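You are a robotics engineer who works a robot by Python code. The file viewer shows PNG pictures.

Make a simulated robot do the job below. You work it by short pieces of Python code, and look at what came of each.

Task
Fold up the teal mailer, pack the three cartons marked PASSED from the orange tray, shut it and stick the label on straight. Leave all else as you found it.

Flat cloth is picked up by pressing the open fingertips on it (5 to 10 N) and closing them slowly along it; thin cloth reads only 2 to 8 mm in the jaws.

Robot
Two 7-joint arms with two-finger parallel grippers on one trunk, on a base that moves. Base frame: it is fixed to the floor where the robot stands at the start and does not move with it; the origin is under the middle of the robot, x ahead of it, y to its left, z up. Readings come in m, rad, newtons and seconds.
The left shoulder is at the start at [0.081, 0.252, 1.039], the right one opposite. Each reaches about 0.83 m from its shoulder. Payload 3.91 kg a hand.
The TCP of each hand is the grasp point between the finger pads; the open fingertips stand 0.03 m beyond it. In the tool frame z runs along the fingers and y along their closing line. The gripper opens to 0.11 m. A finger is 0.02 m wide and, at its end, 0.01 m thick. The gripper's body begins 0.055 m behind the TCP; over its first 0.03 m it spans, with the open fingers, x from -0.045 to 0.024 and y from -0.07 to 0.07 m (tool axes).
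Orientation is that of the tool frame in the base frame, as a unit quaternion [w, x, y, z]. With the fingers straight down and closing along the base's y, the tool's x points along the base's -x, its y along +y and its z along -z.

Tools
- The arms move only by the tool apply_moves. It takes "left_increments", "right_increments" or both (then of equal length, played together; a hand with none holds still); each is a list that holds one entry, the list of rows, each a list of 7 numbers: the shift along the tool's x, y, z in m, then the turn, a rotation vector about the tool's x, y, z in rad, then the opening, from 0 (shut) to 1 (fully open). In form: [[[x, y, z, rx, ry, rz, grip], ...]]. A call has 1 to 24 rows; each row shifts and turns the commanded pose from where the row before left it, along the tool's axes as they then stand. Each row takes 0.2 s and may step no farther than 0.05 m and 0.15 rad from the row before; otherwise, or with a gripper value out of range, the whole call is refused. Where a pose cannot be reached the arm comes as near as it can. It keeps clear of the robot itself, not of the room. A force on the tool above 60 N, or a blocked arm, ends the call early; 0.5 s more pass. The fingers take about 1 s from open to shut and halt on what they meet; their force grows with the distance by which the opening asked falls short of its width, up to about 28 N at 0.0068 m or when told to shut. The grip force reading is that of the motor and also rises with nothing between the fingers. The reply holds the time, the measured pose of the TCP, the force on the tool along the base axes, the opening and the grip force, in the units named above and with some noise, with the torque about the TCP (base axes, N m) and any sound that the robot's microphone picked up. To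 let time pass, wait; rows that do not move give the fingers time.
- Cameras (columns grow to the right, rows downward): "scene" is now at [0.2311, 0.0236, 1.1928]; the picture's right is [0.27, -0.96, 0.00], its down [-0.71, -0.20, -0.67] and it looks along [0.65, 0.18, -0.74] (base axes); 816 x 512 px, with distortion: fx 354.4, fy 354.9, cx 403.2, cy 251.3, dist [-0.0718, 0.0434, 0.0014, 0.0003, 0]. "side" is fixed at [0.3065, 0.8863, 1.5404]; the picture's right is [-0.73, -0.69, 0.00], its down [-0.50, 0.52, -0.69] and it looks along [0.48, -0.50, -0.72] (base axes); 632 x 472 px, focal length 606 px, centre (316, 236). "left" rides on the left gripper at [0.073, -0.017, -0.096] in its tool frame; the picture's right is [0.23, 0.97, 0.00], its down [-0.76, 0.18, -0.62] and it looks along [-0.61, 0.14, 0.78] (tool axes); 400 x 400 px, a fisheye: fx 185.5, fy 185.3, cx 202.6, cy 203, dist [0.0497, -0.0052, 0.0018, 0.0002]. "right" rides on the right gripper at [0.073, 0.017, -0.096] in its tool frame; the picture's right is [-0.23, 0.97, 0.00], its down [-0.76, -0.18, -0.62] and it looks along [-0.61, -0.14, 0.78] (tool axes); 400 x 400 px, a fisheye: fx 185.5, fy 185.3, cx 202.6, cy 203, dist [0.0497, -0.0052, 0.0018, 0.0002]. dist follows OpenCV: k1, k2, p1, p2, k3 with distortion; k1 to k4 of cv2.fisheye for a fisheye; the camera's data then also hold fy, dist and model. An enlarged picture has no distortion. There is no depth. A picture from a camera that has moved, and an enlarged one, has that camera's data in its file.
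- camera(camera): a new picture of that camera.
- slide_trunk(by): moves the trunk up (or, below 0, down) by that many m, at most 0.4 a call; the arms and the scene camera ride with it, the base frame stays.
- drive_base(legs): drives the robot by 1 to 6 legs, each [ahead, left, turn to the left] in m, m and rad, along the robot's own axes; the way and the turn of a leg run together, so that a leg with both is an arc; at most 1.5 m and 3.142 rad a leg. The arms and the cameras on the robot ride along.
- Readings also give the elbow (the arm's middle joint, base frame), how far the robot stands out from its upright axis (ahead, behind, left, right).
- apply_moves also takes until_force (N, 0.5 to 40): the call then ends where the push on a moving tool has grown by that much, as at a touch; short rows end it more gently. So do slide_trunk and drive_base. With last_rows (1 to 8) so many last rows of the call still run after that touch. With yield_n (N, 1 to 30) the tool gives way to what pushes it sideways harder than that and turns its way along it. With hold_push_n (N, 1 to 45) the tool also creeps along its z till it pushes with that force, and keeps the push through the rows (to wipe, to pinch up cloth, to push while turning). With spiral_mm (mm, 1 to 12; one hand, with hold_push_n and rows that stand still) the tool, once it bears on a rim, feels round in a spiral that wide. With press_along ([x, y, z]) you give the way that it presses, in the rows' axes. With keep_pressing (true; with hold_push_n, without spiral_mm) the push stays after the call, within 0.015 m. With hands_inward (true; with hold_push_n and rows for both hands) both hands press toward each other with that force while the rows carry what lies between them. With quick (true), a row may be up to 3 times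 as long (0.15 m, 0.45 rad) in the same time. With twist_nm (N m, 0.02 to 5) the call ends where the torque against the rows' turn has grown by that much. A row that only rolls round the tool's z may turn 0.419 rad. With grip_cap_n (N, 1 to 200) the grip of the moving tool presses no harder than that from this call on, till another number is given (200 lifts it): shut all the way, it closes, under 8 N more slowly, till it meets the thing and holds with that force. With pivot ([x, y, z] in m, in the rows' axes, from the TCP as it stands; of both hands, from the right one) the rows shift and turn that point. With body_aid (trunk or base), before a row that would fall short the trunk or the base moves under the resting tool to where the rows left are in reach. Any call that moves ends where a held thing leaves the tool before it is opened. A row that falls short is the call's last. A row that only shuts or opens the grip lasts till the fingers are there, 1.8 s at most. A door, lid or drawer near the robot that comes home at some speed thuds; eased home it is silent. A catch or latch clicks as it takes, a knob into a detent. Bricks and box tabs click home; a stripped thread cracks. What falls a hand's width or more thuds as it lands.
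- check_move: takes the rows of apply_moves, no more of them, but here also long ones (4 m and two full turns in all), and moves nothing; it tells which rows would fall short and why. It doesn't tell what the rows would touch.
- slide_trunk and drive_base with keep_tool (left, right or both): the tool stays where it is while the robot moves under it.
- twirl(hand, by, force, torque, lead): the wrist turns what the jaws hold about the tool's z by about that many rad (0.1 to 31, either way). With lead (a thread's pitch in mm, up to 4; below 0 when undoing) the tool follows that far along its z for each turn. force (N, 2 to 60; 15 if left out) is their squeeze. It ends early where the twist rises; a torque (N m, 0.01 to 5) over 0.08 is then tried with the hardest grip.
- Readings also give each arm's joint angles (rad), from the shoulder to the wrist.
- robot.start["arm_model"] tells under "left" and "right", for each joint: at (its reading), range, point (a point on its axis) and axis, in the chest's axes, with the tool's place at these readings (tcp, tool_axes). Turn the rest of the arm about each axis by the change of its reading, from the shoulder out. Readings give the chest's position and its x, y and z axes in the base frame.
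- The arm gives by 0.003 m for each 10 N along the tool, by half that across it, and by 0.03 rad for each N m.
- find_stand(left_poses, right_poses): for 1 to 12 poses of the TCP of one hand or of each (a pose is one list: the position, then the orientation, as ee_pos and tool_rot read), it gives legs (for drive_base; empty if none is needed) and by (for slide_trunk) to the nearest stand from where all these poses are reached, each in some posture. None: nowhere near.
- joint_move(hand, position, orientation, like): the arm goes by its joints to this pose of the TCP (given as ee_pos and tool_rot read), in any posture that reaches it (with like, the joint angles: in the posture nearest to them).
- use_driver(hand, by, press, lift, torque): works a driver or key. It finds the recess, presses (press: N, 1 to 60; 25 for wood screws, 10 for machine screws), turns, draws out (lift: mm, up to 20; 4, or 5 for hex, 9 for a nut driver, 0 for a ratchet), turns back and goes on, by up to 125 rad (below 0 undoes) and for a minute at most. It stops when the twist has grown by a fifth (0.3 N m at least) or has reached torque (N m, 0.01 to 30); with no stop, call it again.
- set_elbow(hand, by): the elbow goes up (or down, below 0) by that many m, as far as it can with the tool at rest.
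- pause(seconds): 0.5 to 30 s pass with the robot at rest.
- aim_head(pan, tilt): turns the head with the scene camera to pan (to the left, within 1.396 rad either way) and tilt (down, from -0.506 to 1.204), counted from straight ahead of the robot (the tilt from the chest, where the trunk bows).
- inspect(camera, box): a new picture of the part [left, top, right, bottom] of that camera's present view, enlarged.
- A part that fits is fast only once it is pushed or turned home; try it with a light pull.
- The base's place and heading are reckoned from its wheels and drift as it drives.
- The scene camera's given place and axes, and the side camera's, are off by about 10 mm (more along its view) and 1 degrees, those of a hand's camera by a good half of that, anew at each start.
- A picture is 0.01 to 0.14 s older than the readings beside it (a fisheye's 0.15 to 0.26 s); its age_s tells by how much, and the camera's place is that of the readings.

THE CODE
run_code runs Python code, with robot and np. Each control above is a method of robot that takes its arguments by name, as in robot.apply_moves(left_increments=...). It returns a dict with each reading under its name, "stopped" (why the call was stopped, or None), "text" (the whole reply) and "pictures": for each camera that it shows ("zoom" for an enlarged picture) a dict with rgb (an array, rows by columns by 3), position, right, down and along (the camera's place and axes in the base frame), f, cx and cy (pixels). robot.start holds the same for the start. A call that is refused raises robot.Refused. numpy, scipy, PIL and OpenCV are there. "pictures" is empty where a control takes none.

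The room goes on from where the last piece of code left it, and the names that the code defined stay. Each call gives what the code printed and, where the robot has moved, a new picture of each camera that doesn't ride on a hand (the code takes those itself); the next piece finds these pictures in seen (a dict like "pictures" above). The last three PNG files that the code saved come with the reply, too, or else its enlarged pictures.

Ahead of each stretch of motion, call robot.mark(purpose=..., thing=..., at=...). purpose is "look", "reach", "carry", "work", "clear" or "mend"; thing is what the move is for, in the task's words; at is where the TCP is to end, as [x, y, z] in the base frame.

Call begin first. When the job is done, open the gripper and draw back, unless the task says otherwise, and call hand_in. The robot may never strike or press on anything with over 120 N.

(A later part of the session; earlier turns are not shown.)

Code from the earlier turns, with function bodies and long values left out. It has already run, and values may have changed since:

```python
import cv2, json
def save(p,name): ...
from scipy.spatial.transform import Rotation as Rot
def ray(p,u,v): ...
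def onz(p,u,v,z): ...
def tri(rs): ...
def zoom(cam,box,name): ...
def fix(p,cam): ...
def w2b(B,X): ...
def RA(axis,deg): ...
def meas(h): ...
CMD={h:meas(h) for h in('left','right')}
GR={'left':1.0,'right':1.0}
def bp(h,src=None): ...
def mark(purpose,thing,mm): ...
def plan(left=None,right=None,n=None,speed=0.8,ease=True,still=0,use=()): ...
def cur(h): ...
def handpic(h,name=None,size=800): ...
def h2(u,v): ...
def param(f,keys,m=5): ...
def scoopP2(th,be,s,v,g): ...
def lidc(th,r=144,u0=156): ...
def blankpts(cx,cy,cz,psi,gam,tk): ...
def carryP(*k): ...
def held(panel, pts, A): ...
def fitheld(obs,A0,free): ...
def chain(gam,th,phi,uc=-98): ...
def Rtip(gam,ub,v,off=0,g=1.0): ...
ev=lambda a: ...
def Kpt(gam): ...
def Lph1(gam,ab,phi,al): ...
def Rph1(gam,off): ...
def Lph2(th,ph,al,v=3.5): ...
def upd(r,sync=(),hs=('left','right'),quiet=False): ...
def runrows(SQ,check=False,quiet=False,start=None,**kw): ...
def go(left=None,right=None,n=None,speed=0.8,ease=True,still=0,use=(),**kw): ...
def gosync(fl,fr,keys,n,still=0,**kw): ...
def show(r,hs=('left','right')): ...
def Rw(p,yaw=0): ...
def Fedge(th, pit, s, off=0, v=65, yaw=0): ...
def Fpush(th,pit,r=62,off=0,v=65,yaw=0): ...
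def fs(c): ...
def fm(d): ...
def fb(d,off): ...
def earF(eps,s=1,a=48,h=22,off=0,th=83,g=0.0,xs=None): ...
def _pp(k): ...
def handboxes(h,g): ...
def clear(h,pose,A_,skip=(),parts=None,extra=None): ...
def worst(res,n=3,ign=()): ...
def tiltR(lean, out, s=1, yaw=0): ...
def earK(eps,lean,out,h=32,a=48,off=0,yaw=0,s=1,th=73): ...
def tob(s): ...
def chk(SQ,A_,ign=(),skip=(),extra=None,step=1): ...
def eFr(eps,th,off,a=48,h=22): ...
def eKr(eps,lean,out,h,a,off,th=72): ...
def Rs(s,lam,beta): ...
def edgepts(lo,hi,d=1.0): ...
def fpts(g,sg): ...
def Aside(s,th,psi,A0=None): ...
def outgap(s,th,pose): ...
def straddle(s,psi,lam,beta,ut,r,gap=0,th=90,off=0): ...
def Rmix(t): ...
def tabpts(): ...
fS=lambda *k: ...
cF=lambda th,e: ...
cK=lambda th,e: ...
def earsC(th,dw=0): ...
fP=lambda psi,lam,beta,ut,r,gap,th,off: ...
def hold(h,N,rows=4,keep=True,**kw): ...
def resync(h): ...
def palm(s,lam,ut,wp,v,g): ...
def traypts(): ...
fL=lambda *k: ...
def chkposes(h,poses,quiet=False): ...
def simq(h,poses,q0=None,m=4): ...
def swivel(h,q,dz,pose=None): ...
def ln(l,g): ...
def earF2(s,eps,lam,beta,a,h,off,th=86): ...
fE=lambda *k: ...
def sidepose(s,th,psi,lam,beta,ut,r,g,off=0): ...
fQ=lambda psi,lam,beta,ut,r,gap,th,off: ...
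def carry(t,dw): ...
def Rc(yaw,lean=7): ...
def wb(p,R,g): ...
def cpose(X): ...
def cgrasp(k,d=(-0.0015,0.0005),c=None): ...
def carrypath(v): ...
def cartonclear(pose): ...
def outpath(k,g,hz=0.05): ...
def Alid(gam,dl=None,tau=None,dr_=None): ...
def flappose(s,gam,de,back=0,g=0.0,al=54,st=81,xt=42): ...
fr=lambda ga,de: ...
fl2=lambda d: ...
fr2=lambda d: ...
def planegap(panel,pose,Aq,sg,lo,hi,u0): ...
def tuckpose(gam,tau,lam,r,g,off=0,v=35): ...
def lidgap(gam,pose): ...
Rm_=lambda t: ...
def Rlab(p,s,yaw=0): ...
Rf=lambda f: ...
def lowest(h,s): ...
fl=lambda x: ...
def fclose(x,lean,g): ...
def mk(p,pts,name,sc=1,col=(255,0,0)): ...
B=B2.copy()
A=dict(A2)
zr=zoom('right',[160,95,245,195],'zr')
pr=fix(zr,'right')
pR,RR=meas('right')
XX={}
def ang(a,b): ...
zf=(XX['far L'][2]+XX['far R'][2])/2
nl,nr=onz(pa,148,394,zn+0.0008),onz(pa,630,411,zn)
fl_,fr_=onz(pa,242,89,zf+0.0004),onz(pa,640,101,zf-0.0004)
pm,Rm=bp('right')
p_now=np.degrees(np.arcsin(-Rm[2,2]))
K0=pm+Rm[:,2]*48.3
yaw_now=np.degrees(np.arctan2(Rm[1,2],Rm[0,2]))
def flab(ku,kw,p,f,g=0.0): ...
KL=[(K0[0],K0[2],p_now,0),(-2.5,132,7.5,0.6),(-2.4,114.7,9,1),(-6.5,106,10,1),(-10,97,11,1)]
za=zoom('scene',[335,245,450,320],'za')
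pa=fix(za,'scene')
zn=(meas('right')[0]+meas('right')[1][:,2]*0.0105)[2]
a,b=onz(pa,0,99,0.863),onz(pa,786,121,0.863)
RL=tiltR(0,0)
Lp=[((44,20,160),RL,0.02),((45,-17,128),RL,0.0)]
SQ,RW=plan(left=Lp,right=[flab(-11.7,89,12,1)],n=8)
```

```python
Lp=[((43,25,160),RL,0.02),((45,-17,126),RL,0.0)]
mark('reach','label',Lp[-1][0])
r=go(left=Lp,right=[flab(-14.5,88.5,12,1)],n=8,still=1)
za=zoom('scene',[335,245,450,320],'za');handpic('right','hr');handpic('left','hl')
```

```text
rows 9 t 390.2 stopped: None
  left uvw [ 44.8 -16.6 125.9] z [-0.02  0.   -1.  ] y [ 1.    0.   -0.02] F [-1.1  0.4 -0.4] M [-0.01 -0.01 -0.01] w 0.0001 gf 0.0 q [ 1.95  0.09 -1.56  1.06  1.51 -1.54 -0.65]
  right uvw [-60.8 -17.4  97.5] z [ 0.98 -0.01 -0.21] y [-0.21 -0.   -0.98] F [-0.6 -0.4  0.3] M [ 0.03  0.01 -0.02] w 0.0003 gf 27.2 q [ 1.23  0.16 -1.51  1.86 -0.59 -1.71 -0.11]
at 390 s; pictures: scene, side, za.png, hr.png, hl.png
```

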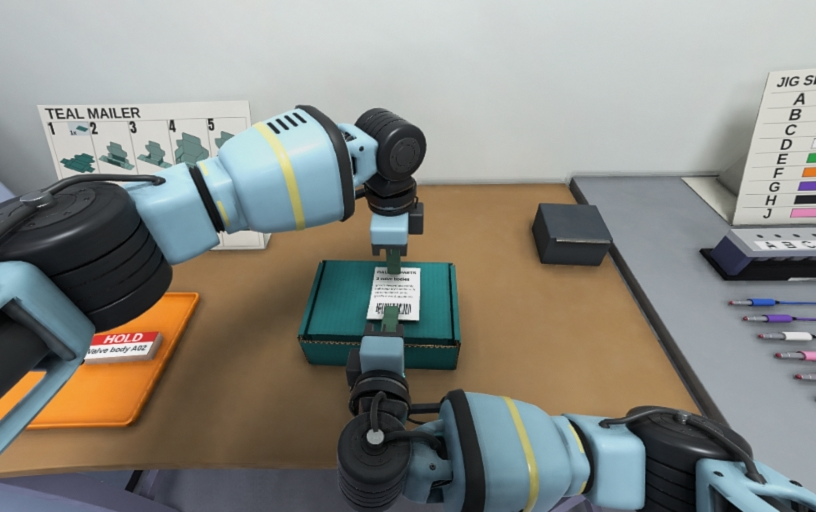

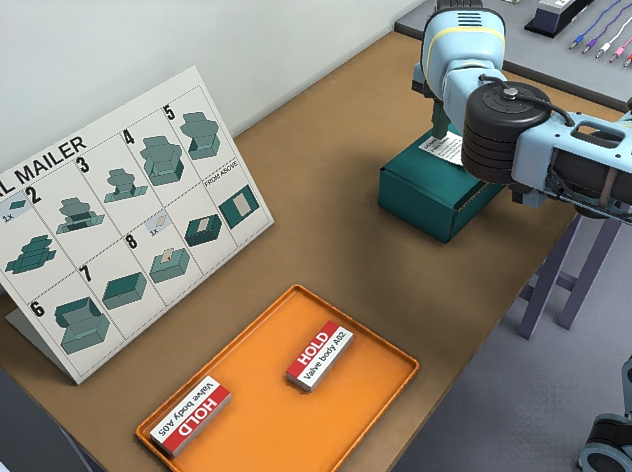

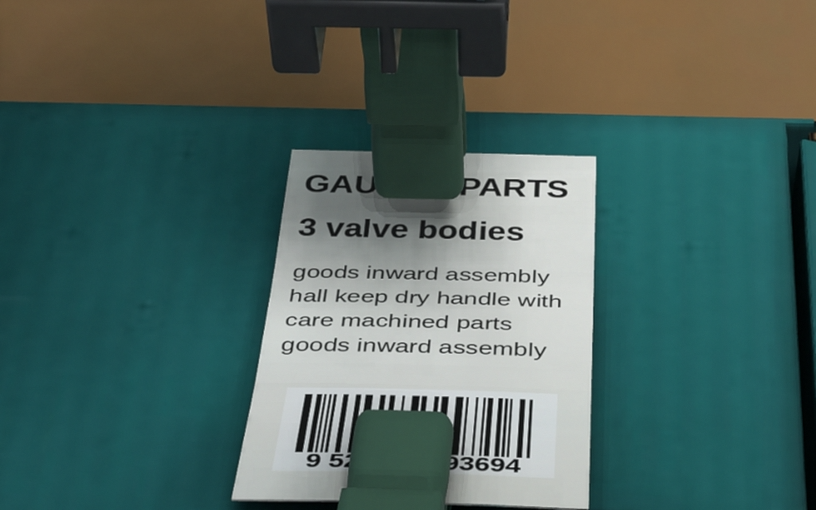

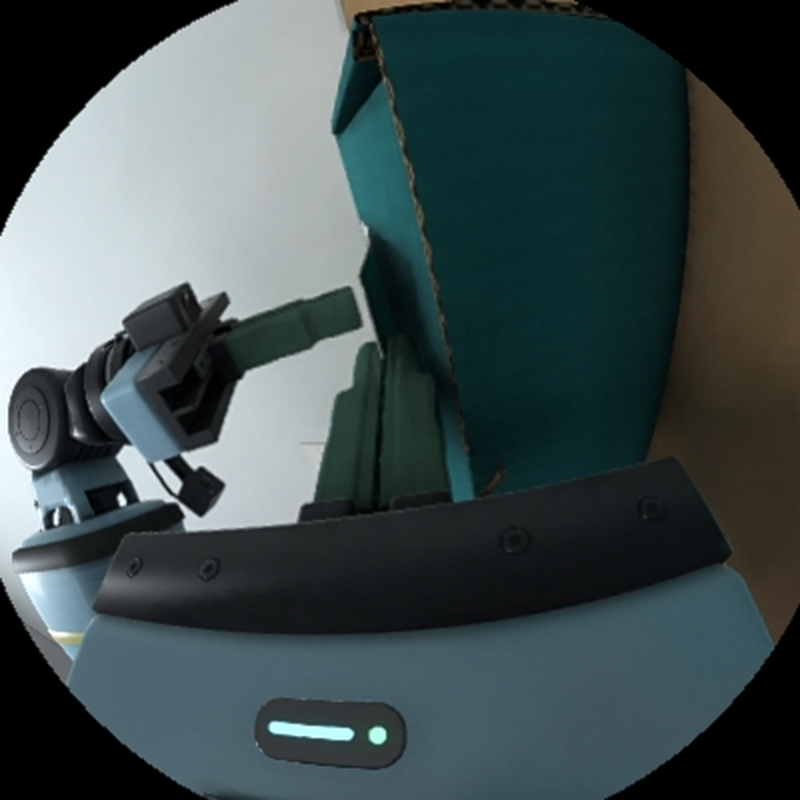

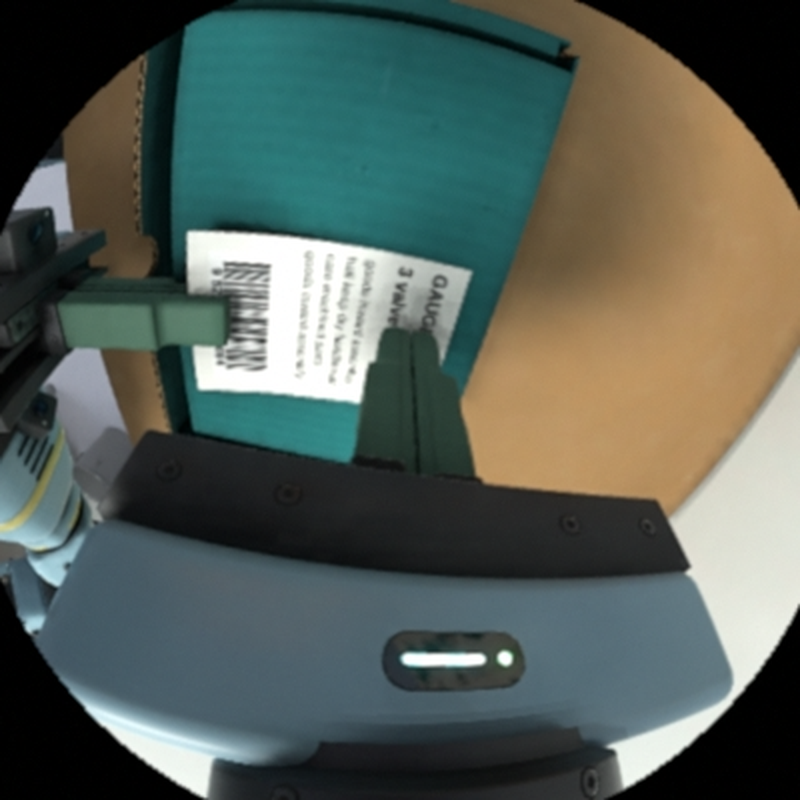

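```python
pl0,Rl0=cur('left')
mark('work','label',(45,-17,110))
r=go(left=[(np.array([45,-17,105.]),Rl0,0.0)],n=5,ease=False,until_force=4)
r=hold('left',9,rows=5,keep=True)
print(r.get('heard'));show(r)
za=zoom('scene',[335,245,450,330],'za');handpic('right','hr');handpic('left','hl')
```

```text
rows 5 t 391.8 stopped: stopped in row 5 (left hand): the force on the tool changed by as much as was asked; the commanded pose now lies on the row's line, as far along as the tool got
  left uvw [ 45.5 -15.9 111.7] z [-0.02  0.   -1.  ] y [ 1.    0.   -0.02] F [-1.   0.1 -0.7] M [-0.01  0.02  0.  ] w 0.0001 gf 0.0 q [ 1.93  0.09 -1.56  1.06  1.49 -1.53 -0.65]
t 393.0 stopped: None
  left uvw [ 44.4 -17.  110.4] z [-0.01  0.   -1.  ] y [ 1.    0.   -0.01] F [-1.7  2.   9.3] M [ 0.02  0.01 -0.01] w 0.0001 gf 0.0 q [ 1.92  0.09 -1.56  1.06  1.48 -1.52 -0.65]
None
t 393.0 stopped: None
  left uvw [ 44.4 -17.  110.4] z [-0.01  0.   -1.  ] y [ 1.    0.   -0.01] F [-1.7  2.   9.3] M [ 0.02  0.01 -0.01] w 0.0001 gf 0.0 q [ 1.92  0.09 -1.56  1.06  1.48 -1.52 -0.65]
  right uvw [-60.5 -17.3  97.6] z [ 0.98 -0.01 -0.21] y [-0.21 -0.   -0.98] F [2.2 0.  0.1] M [0.06 0.02 0.04] w 0.0003 gf 27.6 q [ 1.23  0.16 -1.51  1.86 -0.59 -1.7  -0.11]
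at 393 s; pictures: scene, side, za.png, hr.png, hl.png
```

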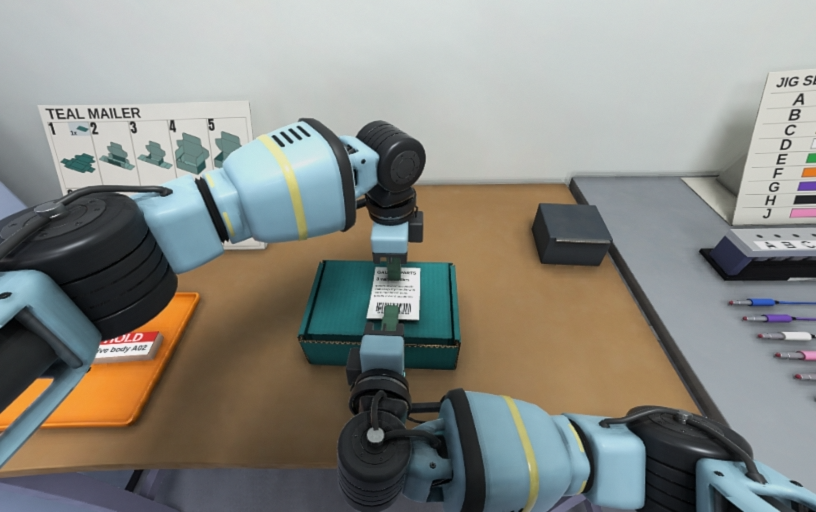

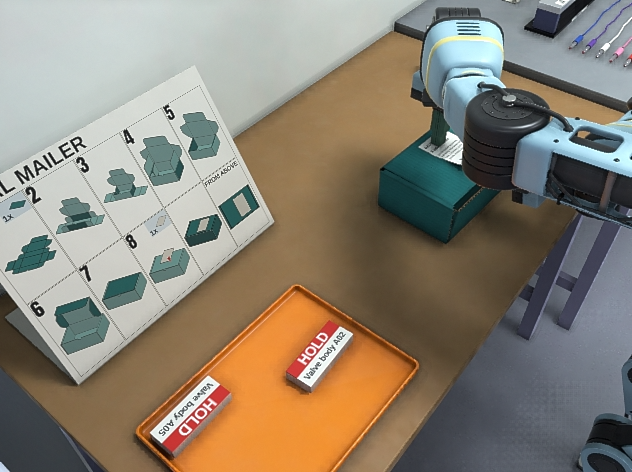

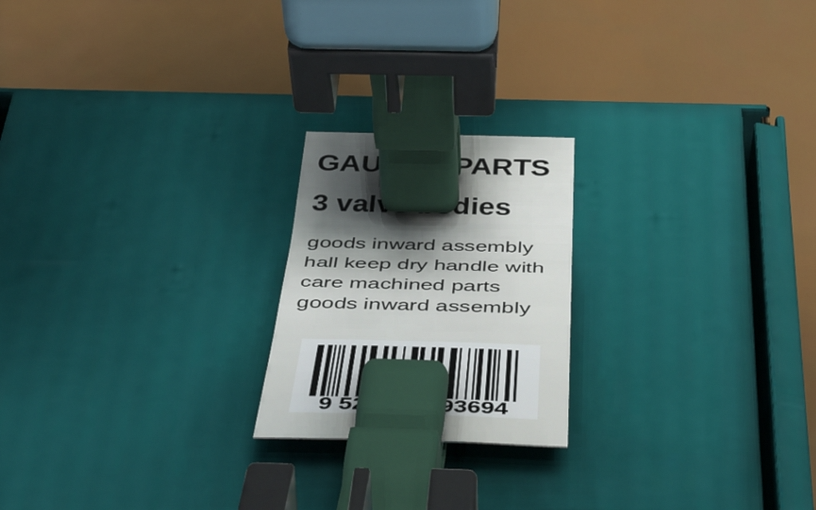

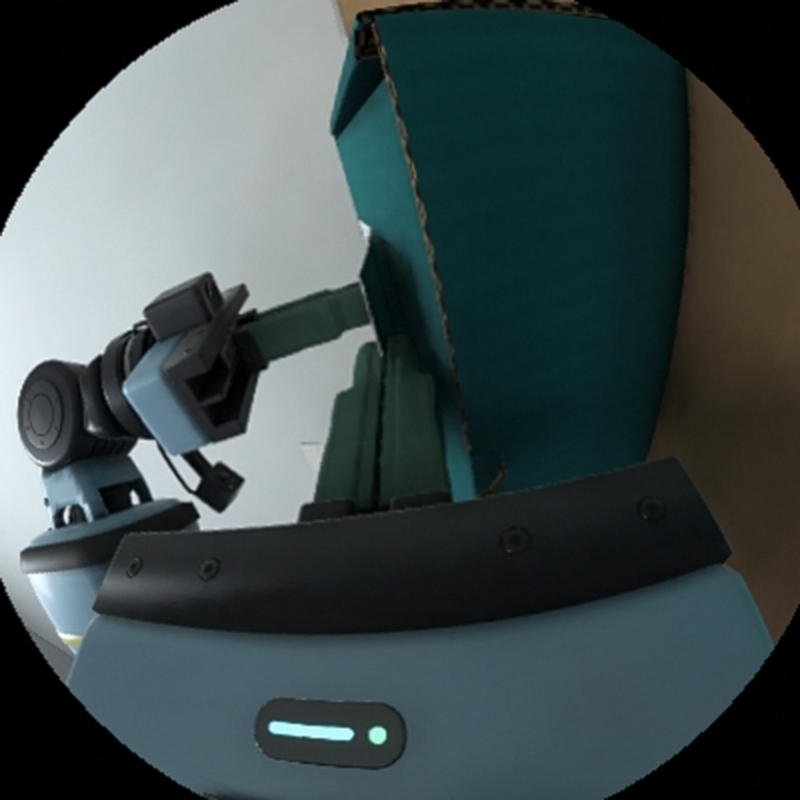

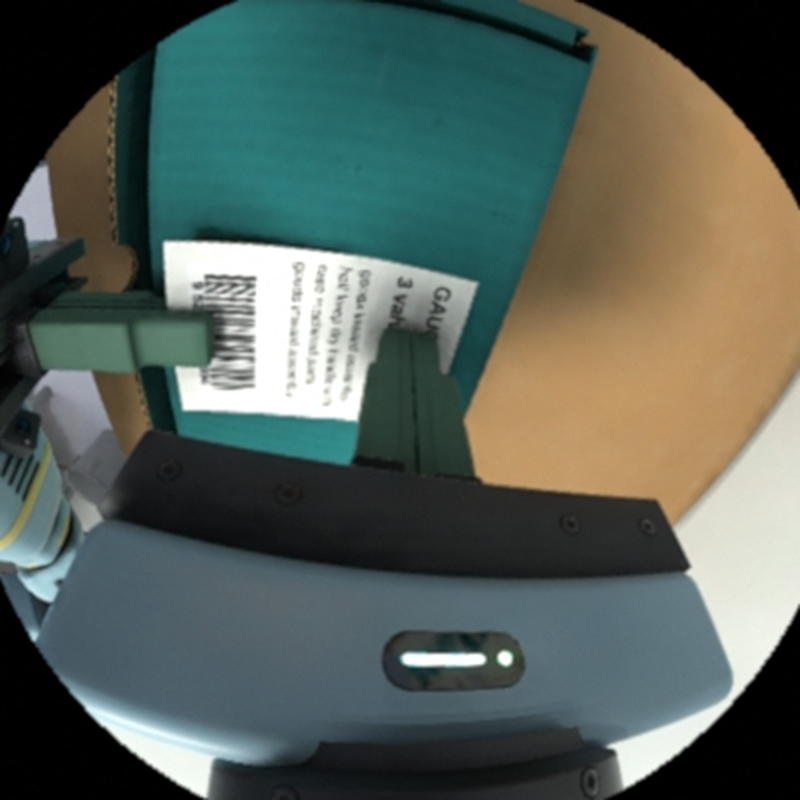

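```python
pc,Rc_=cur('right')
out1=pc-Rc_[:,2]*34+np.array([0,0,0.5]);out2=pc-Rc_[:,2]*58+np.array([0,-14,4])
mark('clear','label',out2)
r=robot.apply_moves(right_increments=[[[0,0,0,0,0,0,0.06]]]);upd(r);GR['right']=0.06
r=go(right=[(out1,Rc_,0.06),(out2,Rc_,0.06)],n=7)
show(r)
za=zoom('scene',[335,245,450,340],'za');handpic('right','hr');handpic('left','hl')
```

```text
t 393.8 stopped: None
  left uvw [ 44.4 -17.  110.4] z [-0.01  0.   -1.  ] y [ 1.    0.   -0.01] F [-1.8  0.8  7.7] M [ 0.04 -0.01 -0.01] w 0.0001 gf 0.1 q [ 1.92  0.09 -1.56  1.06  1.48 -1.52 -0.65]
  right uvw [-60.  -16.6  98. ] z [ 0.98 -0.01 -0.21] y [-0.21 -0.   -0.98] F [ 1.1 -0.4  2.9] M [ 0.02 -0.03 -0.03] w 0.0059 gf 0.1 q [ 1.23  0.16 -1.51  1.86 -0.59 -1.71 -0.11]
rows 7 t 395.7 stopped: None
  right uvw [-117.8  -30.2  114.4] z [ 0.98 -0.01 -0.21] y [-0.21 -0.   -0.98] F [0.2 0.1 0. ] M [0.   0.02 0.01] w 0.0061 gf 0.0 q [ 1.09  0.17 -1.48  2.04 -0.74 -1.8  -0.26]
t 395.7 stopped: None
  left uvw [ 44.4 -17.  110.4] z [-0.01  0.   -1.  ] y [ 1.    0.   -0.01] F [-0.5  1.2  8.9] M [ 0.06 -0.01 -0.03] w 0.0001 gf 0.0 q [ 1.92  0.09 -1.56  1.05  1.48 -1.52 -0.65]
  right uvw [-117.8  -30.2  114.4] z [ 0.98 -0.01 -0.21] y [-0.21 -0.   -0.98] F [0.2 0.1 0. ] M [0.   0.02 0.01] w 0.0061 gf 0.0 q [ 1.09  0.17 -1.48  2.04 -0.74 -1.8  -0.26]
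at 396 s; pictures: scene, side, za.png, hr.png, hl.png
```

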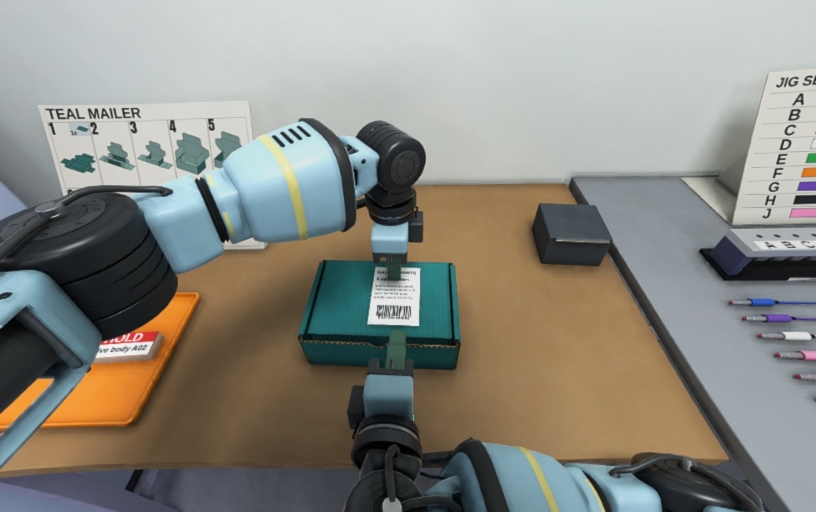

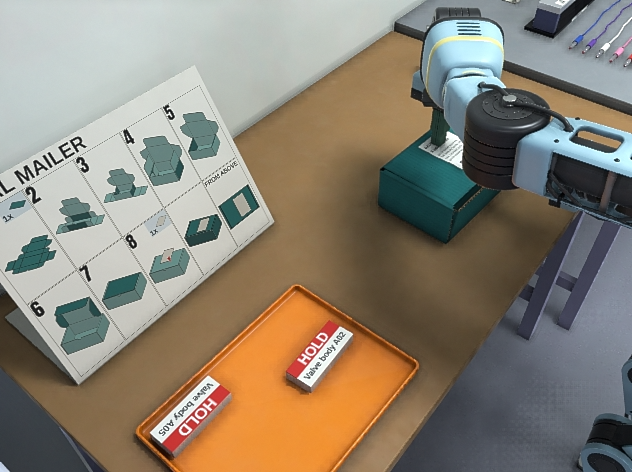

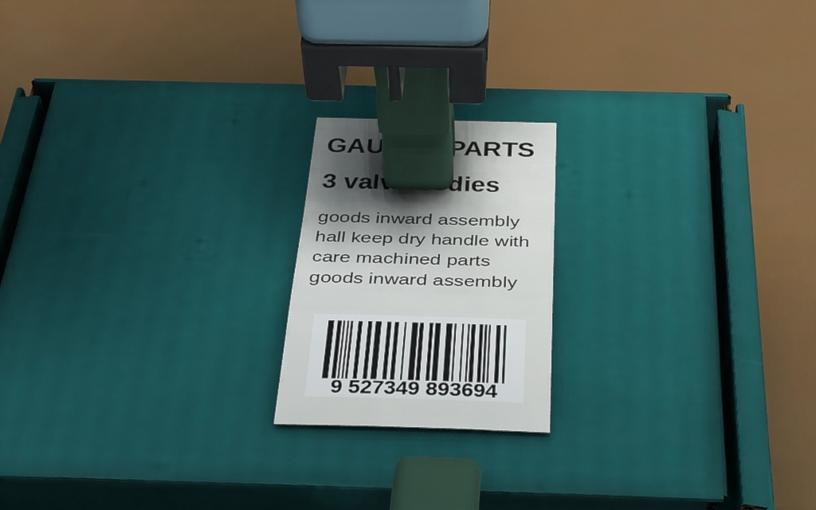

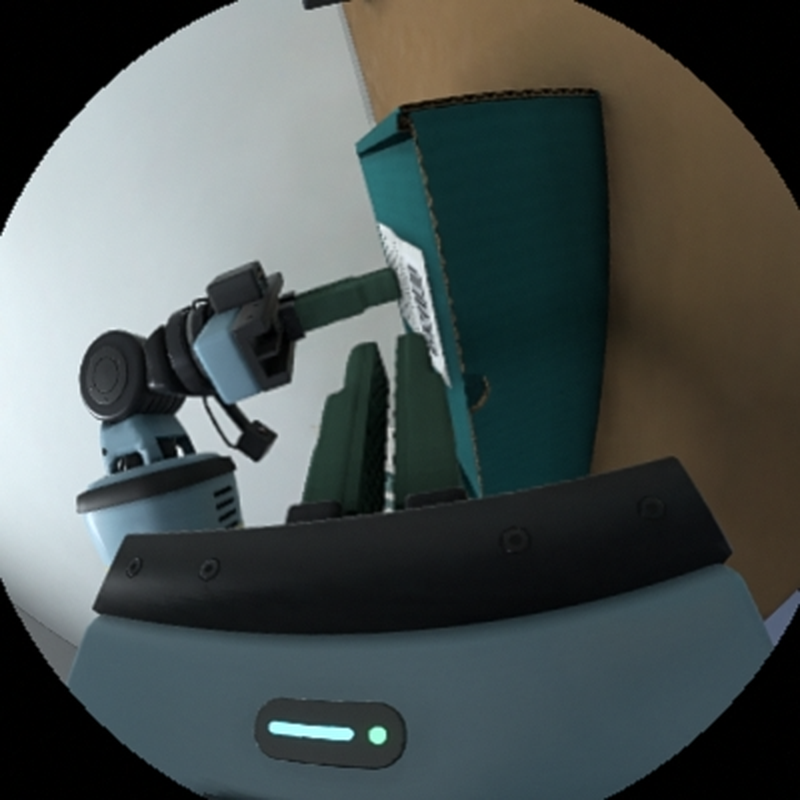

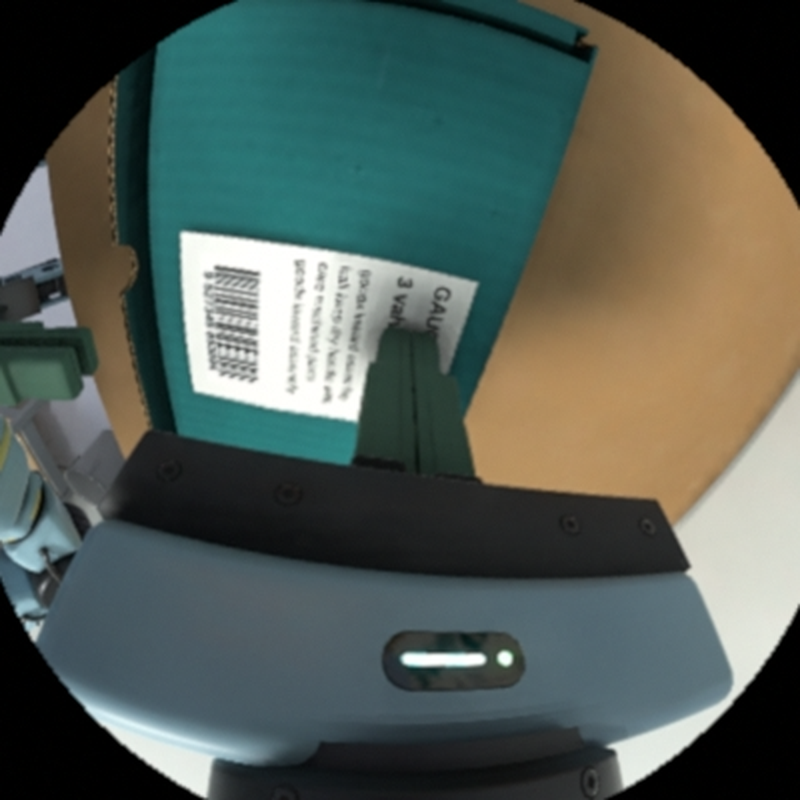

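```python
za=zoom('scene',[355,262,435,332],'za');zr=zoom('right',[175,100,250,200],'zr')
save(dict(zr,rgb=np.clip(cv2.resize(np.asarray(zr['rgb']).astype(np.uint8),None,fx=2,fy=2,interpolation=cv2.INTER_CUBIC)*1.3,0,255).astype(np.uint8)),'zr.png')
zd=zoom('side',[410,125,475,175],'zd')
```

```text
at 396 s; pictures: za.png, zr.png, zd.png
```

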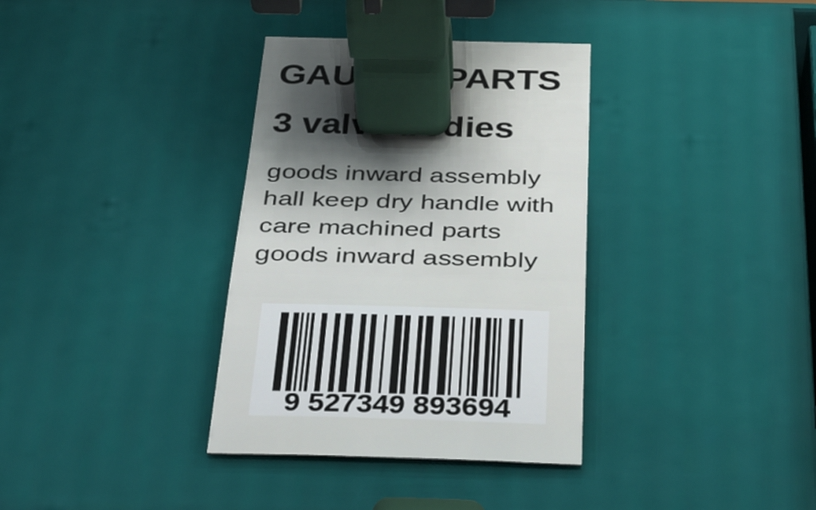

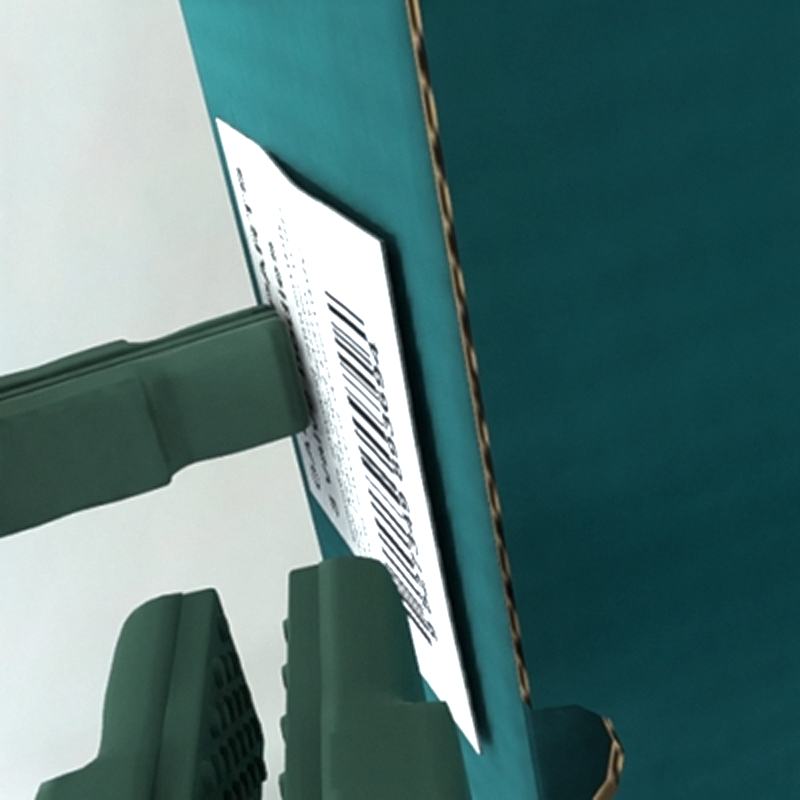

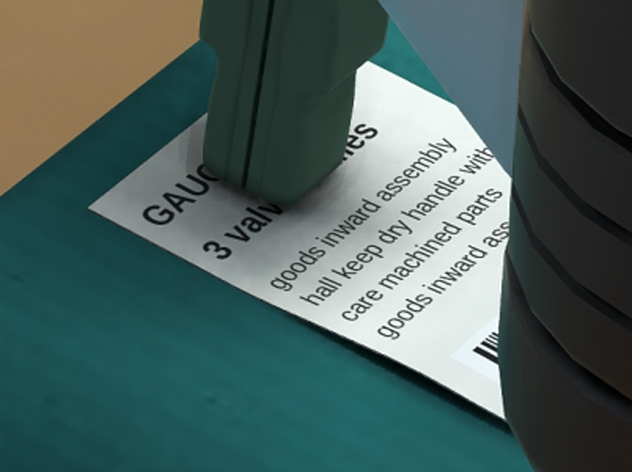

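```python
resync('left');pl0,Rl0=cur('left');print(pl0)
mark('work','label',(7,-17.5,108.5))
r=go(left=[((42,-17.3,118),Rl0,0.0),((24,-17.5,122),Rl0,0.0),((8,-17.5,118),Rl0,0.0),((7,-17.5,112),Rl0,0.0)],n=5)
r=hold('left',9,rows=5,keep=False)
print(r.get('heard'))
mark('work','label',(-31,-17.5,107))
r=go(left=[((5,-17.5,116),Rl0,0.0),((-13,-17.5,120),Rl0,0.0),((-29.5,-17.5,116),Rl0,0.0),((-30.5,-17.5,110),Rl0,0.0)],n=5)
r=hold('left',9,rows=5,keep=False)
print(r.get('heard'))
za=zoom('scene',[355,262,435,332],'za');zr=zoom('right',[175,100,250,200],'zr')
save(dict(zr,rgb=np.clip(cv2.resize(np.asarray(zr['rgb']).astype(np.uint8),None,fx=2,fy=2,interpolation=cv2.INTER_CUBIC)*1.3,0,255).astype(np.uint8)),'zr.png');handpic('left','hl')
```

```text
[ 44.7119 -17.199  106.0336]
rows 5 t 397.2 stopped: None
  left uvw [  8.  -16.8 113.5] z [-0.01  0.   -1.  ] y [ 1.    0.   -0.01] F [-0.1  0.  -0.4] M [-0.03 -0.02 -0.05] w 0.0001 gf 0.0 q [ 1.91  0.18 -1.55  1.29  1.46 -1.54 -0.5 ]
t 398.4 stopped: None
  left uvw [  7.2 -16.8 109.5] z [-0.01  0.   -1.  ] y [ 1.    0.   -0.01] F [0.3 1.2 8.7] M [ 0.02 -0.    0.02] w 0.0001 gf 0.1 q [ 1.91  0.18 -1.55  1.29  1.46 -1.54 -0.5 ]
None
rows 5 t 399.8 stopped: None
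  left uvw [-30.9 -17.8 110.3] z [-0.01  0.   -1.  ] y [ 1.    0.   -0.01] F [ 0.2  0.1 -0.1] M [-0.02  0.01 -0.01] w 0.0001 gf 0.0 q [ 1.89  0.24 -1.55  1.48  1.44 -1.55 -0.38]
t 401.0 stopped: None
  left uvw [-31.3 -18.1 109.7] z [-0.01 -0.   -1.  ] y [ 1.    0.   -0.01] F [-1.5  0.7  7.2] M [ 0.02 -0.03  0.01] w 0.0001 gf 0.1 q [ 1.89  0.24 -1.55  1.48  1.44 -1.55 -0.38]
None
at 401 s; pictures: scene, side, za.png, zr.png, hl.png
```

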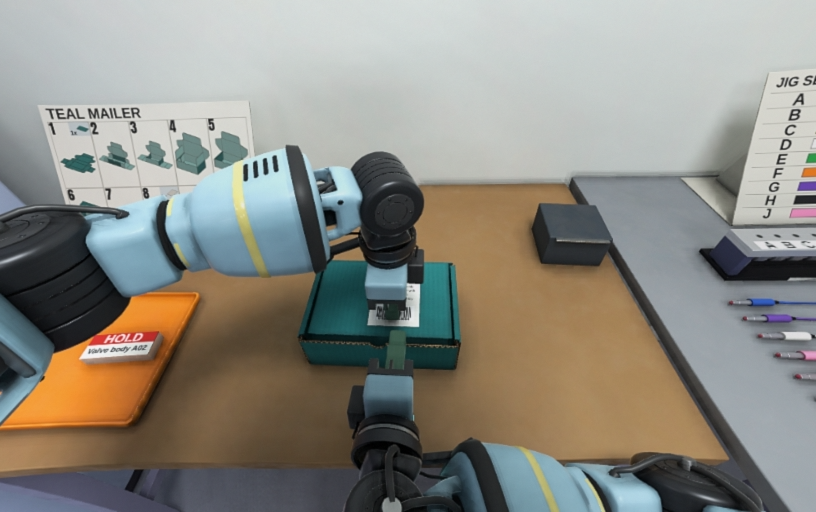

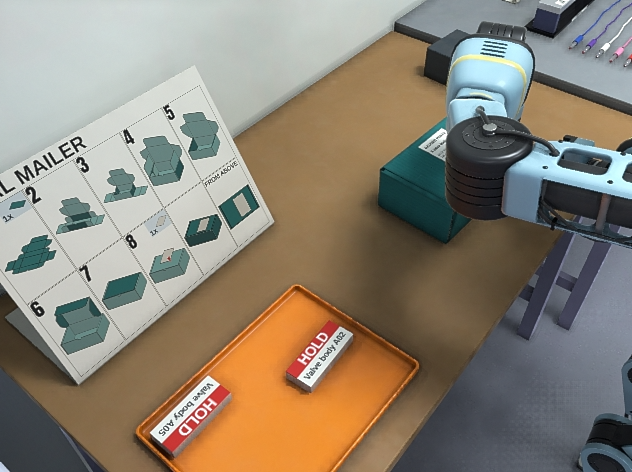

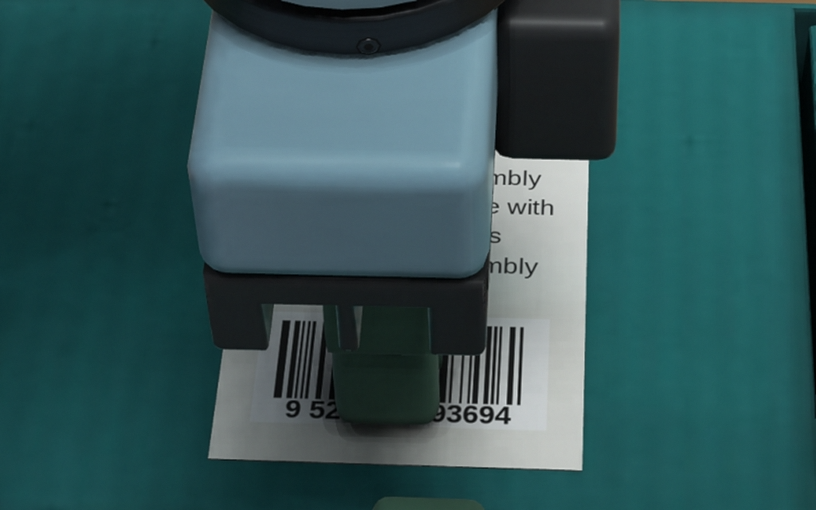

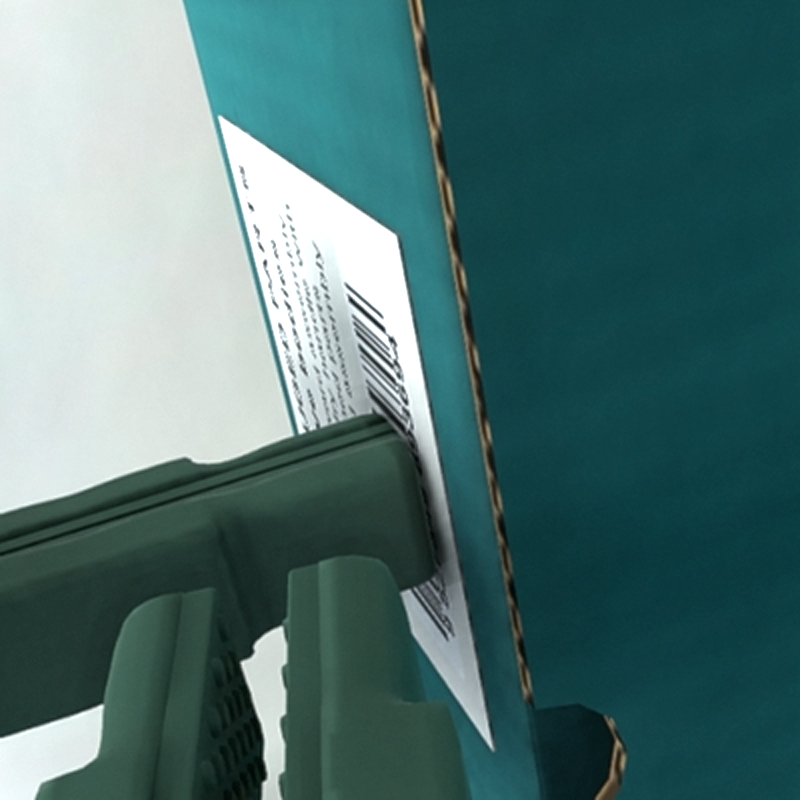

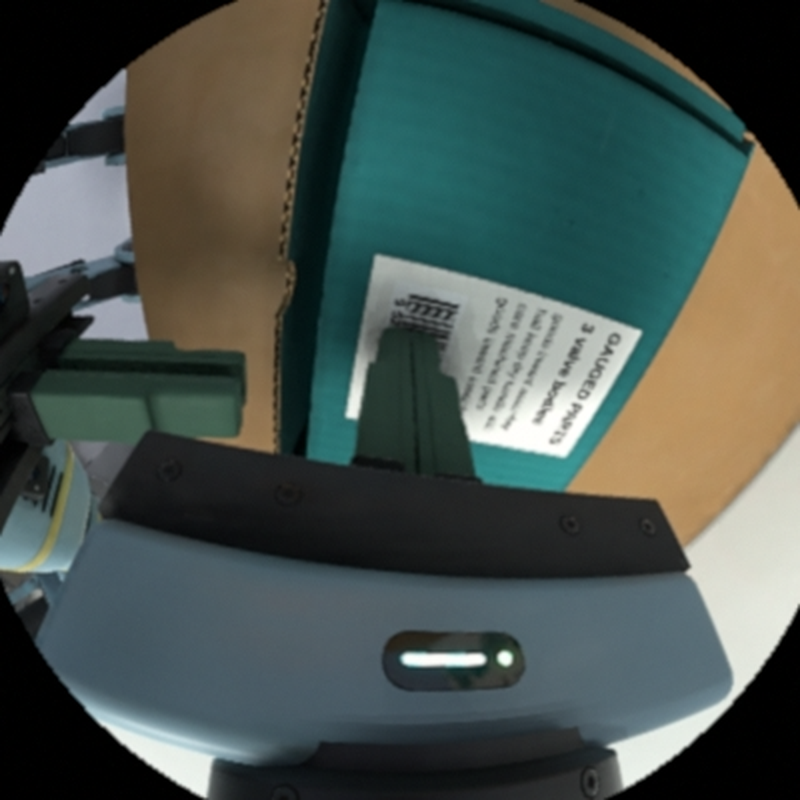

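```python
z0=zoom('left',[130,95,340,250],'z0')
mark('work','label',(-24,-18,109.5))
r=hold('left',10,rows=3,keep=False)
rows=[[0,0,0,0,0,0,0.0]]*3+[[0,0.002,0,0,0,0,0.0]]*4+[[0,0,0,0,0,0,0.0]]
r=robot.apply_moves(left_increments=[rows],hold_push_n=3);upd(r,('left',),('left',));resync('left')
za=zoom('scene',[355,262,435,332],'za');zr=zoom('right',[175,100,250,200],'zr')
save(dict(zr,rgb=np.clip(cv2.resize(np.asarray(zr['rgb']).astype(np.uint8),None,fx=2,fy=2,interpolation=cv2.INTER_CUBIC)*1.3,0,255).astype(np.uint8)),'zr.png');handpic('left','hl')
```

```text
t 401.8 stopped: None
  left uvw [-31.2 -18.1 109.6] z [-0.01 -0.   -1.  ] y [ 1.    0.   -0.01] F [-0.1  1.5 10.1] M [ 0.05 -0.05 -0.03] w 0.0001 gf 0.0 q [ 1.89  0.24 -1.55  1.48  1.44 -1.55 -0.38]
t 403.8 stopped: None
  left uvw [-23.3 -17.1 109.2] z [-0.01  0.   -1.  ] y [ 1.    0.   -0.01] F [-1.3  1.3  1.7] M [0.   0.02 0.02] w 0.0001 gf 0.0 q [ 1.89  0.22 -1.54  1.44  1.44 -1.56 -0.4 ]
at 404 s; pictures: scene, side, za.png, zr.png, hl.png
```

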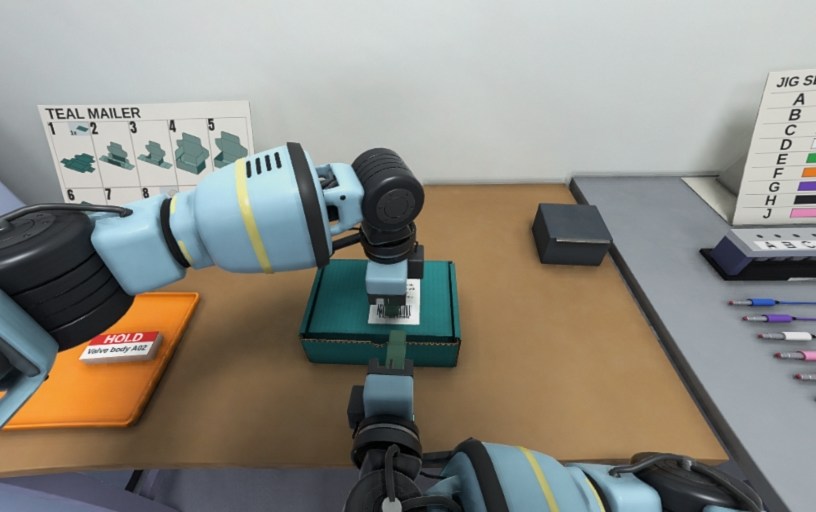

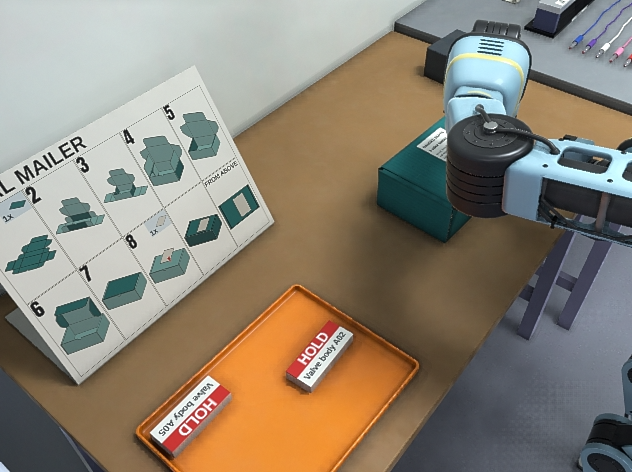

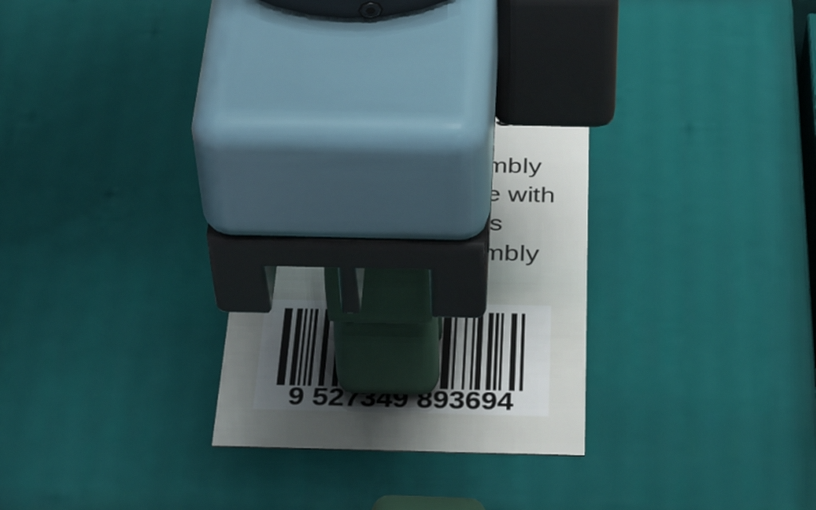

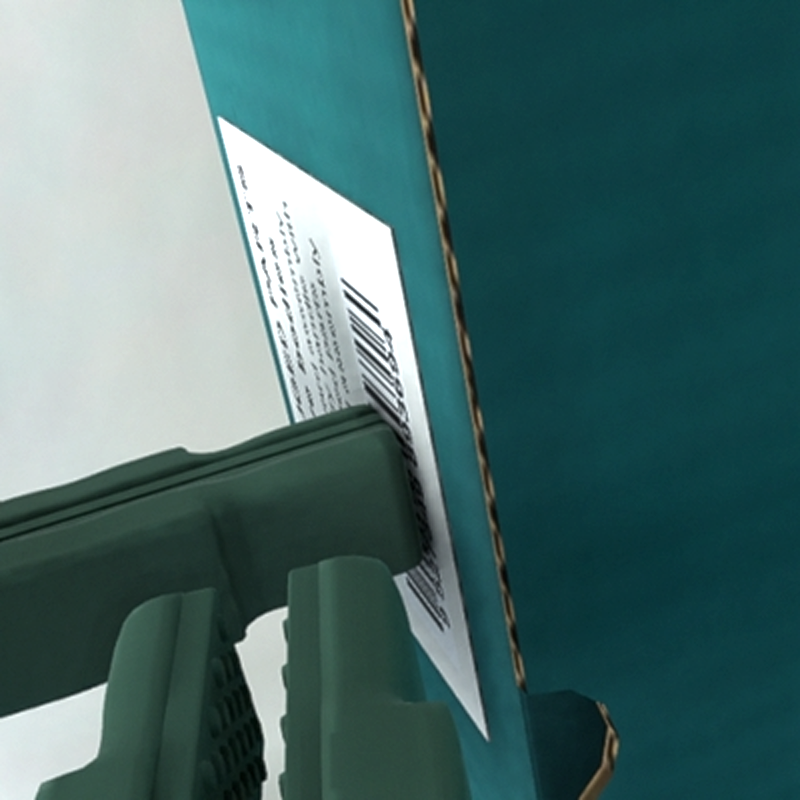

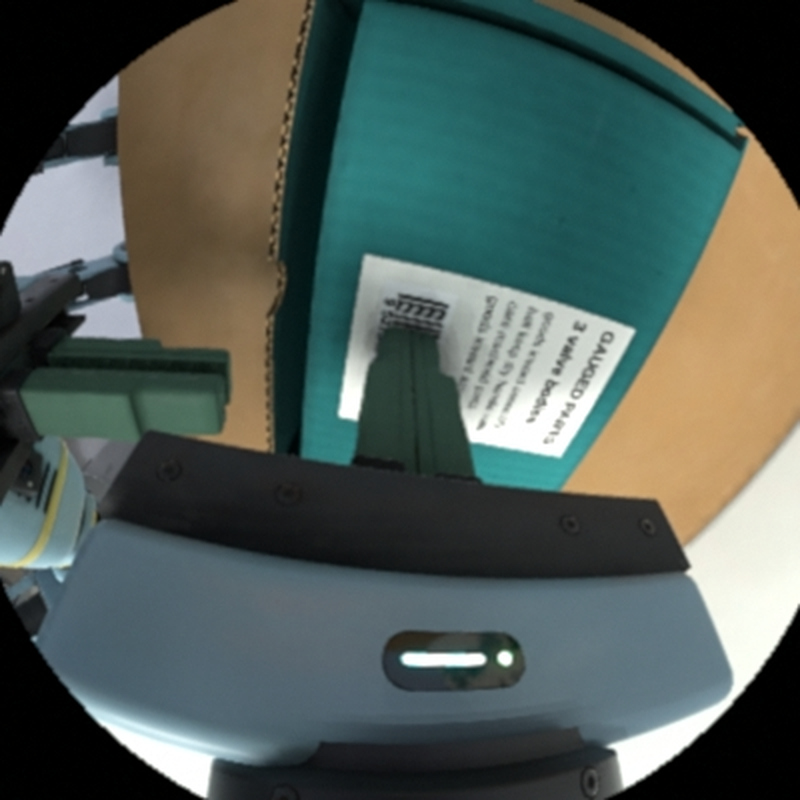

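```python
pl0,Rl0=cur('left');pc,Rc_=cur('right')
Lw4=[(pl0+np.array([0,0,25]),Rl0,0.05),((-55,90,205),Rl0,0.6),((-115,225,235),tiltR(6,0),1.0)]
Rw4=[((-120,-90,135),Rc_,0.2),((-105,-190,155),Rc_,0.7),((-90,-265,165),Rc_,1.0)]
SQ,RW=plan(left=Lw4,right=Rw4,n=12,still=1)
runrows(SQ,check=True);chk(SQ,A,step=2)
```

```text
rows 13 step 0.7 right hand would fall short: row 11 (row 11: joint 4 at its end (1 is at the shoulder); short by 0.018 m and 0.0 rad; the last pose is in reach with the trunk moved by 0.05 m; with body_aid the robot looks for a place from which the rows are in reach)
l 0 [-23. -17. 122.] 0.03 [('lid/f+', 15), ('lid/f-', 16), ('tuck/f-', 35)]
l 2 [-29.   6. 165.] 0.25 [('lid/f+', 57), ('lid/f-', 59), ('F/f-', 61)]
l 4 [-47.  64. 195.] 0.49 [('F/f-', 85), ('lid/f+', 88), ('sL/f+', 90)]
l 6 [-65. 117. 214.] 0.68 [('sL/f+', 103), ('iL/f+', 103), ('oL/f+', 103)]
l 8 [-87. 168. 228.] 0.84 [('sL/f+', 127), ('oL/f+', 127), ('iL/f+', 129)]
l 10 [-110.  215.  235.] 0.97 [('sL/f+', 156), ('oL/f+', 156), ('eFL/f+', 159)]
l 12 [-115.  225.  235.] 1.0 [('sL/f+', 162), ('oL/f+', 162), ('eFL/f+', 166)]
r 0 [-119.  -41.  119.] 0.09 [('F/f+', 20), ('tuck/f+', 36), ('lid/f+', 36)]
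r 2 [-120.  -85.  134.] 0.19 [('F/f+', 30), ('eFR/f+', 36), ('sR/f+', 37)]
r 4 [-117. -129.  144.] 0.4 [('F/f+', 29), ('eFR/f+', 31), ('oR/f+', 31)]
r 6 [-108. -174.  152.] 0.62 [('oR/f+', 53), ('sR/f+', 54), ('F/f+', 55)]
r 8 [-100. -218.  159.] 0.81 [('oR/f+', 93), ('sR/f+', 93), ('F/f+', 96)]
r 10 [ -92. -257.  164.] 0.97 [('oR/f+', 131), ('sR/f+', 131), ('oR/f+2', 133)]
r 12 [ -90. -265.  165.] 1.0 [('oR/f+', 138), ('sR/f+', 138), ('oR/f+2', 140)]
at 404 s; pictures: scene, side
```

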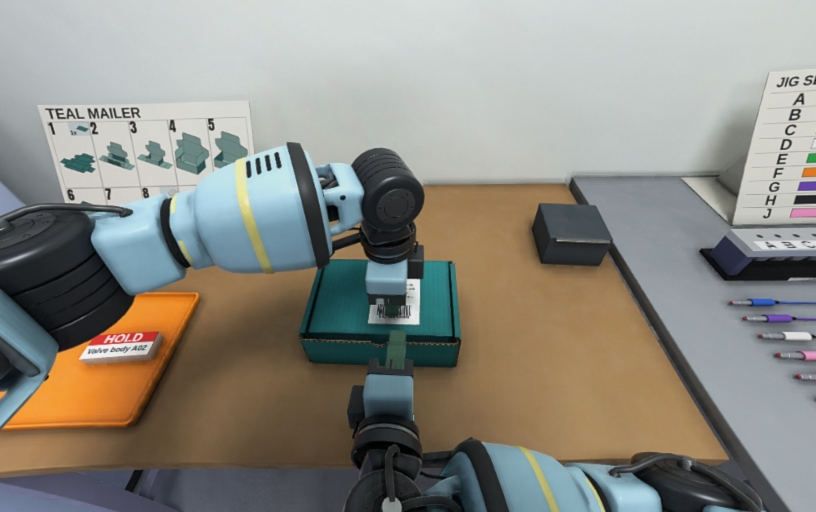

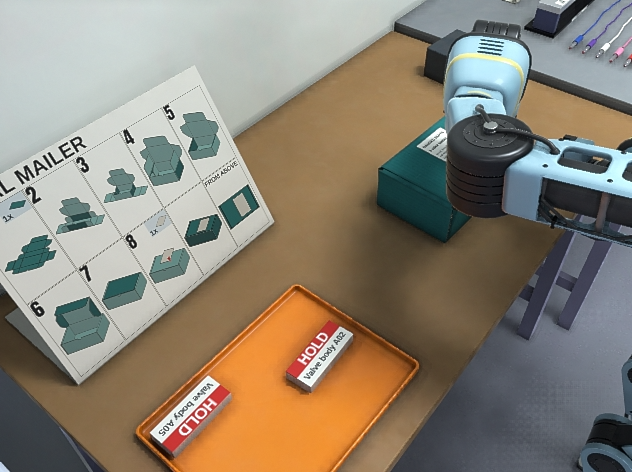

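```python
Rw4=[((-116,-90,134),Rc_,0.2),((-88,-190,150),Rc_,0.6),((-55,-275,160),Rc_,1.0)]
SQ,RW=plan(left=Lw4,right=Rw4,n=12,still=2)
mark('clear','mailer',Lw4[-1][0])
r=runrows(SQ)
zs=zoom('scene',[285,245,475,375],'zs');handpic('left','hl');handpic('right','hr')
```

```text
rows 14 t 406.7 stopped: None
  left uvw [-116.2  225.7  238.7] z [ 0.1 -0.  -1. ] y [ 1.  -0.   0.1] F [-0.5 -0.1  0.6] M [ 0.01  0.03 -0.03] w 0.1094 gf 0.0 q [ 2.03  1.03 -1.33  2.11  1.61 -1.72 -0.55]
  right uvw [ -54.5 -275.2  161.4] z [ 0.98 -0.02 -0.21] y [-0.21  0.   -0.98] F [-0.3 -0.3  0.8] M [0.   0.   0.02] w 0.1099 gf 0.1 q [ 1.04  0.98 -1.13  2.43 -0.41 -1.38 -0.14]
at 407 s; pictures: scene, side, zs.png, hl.png, hr.png
```

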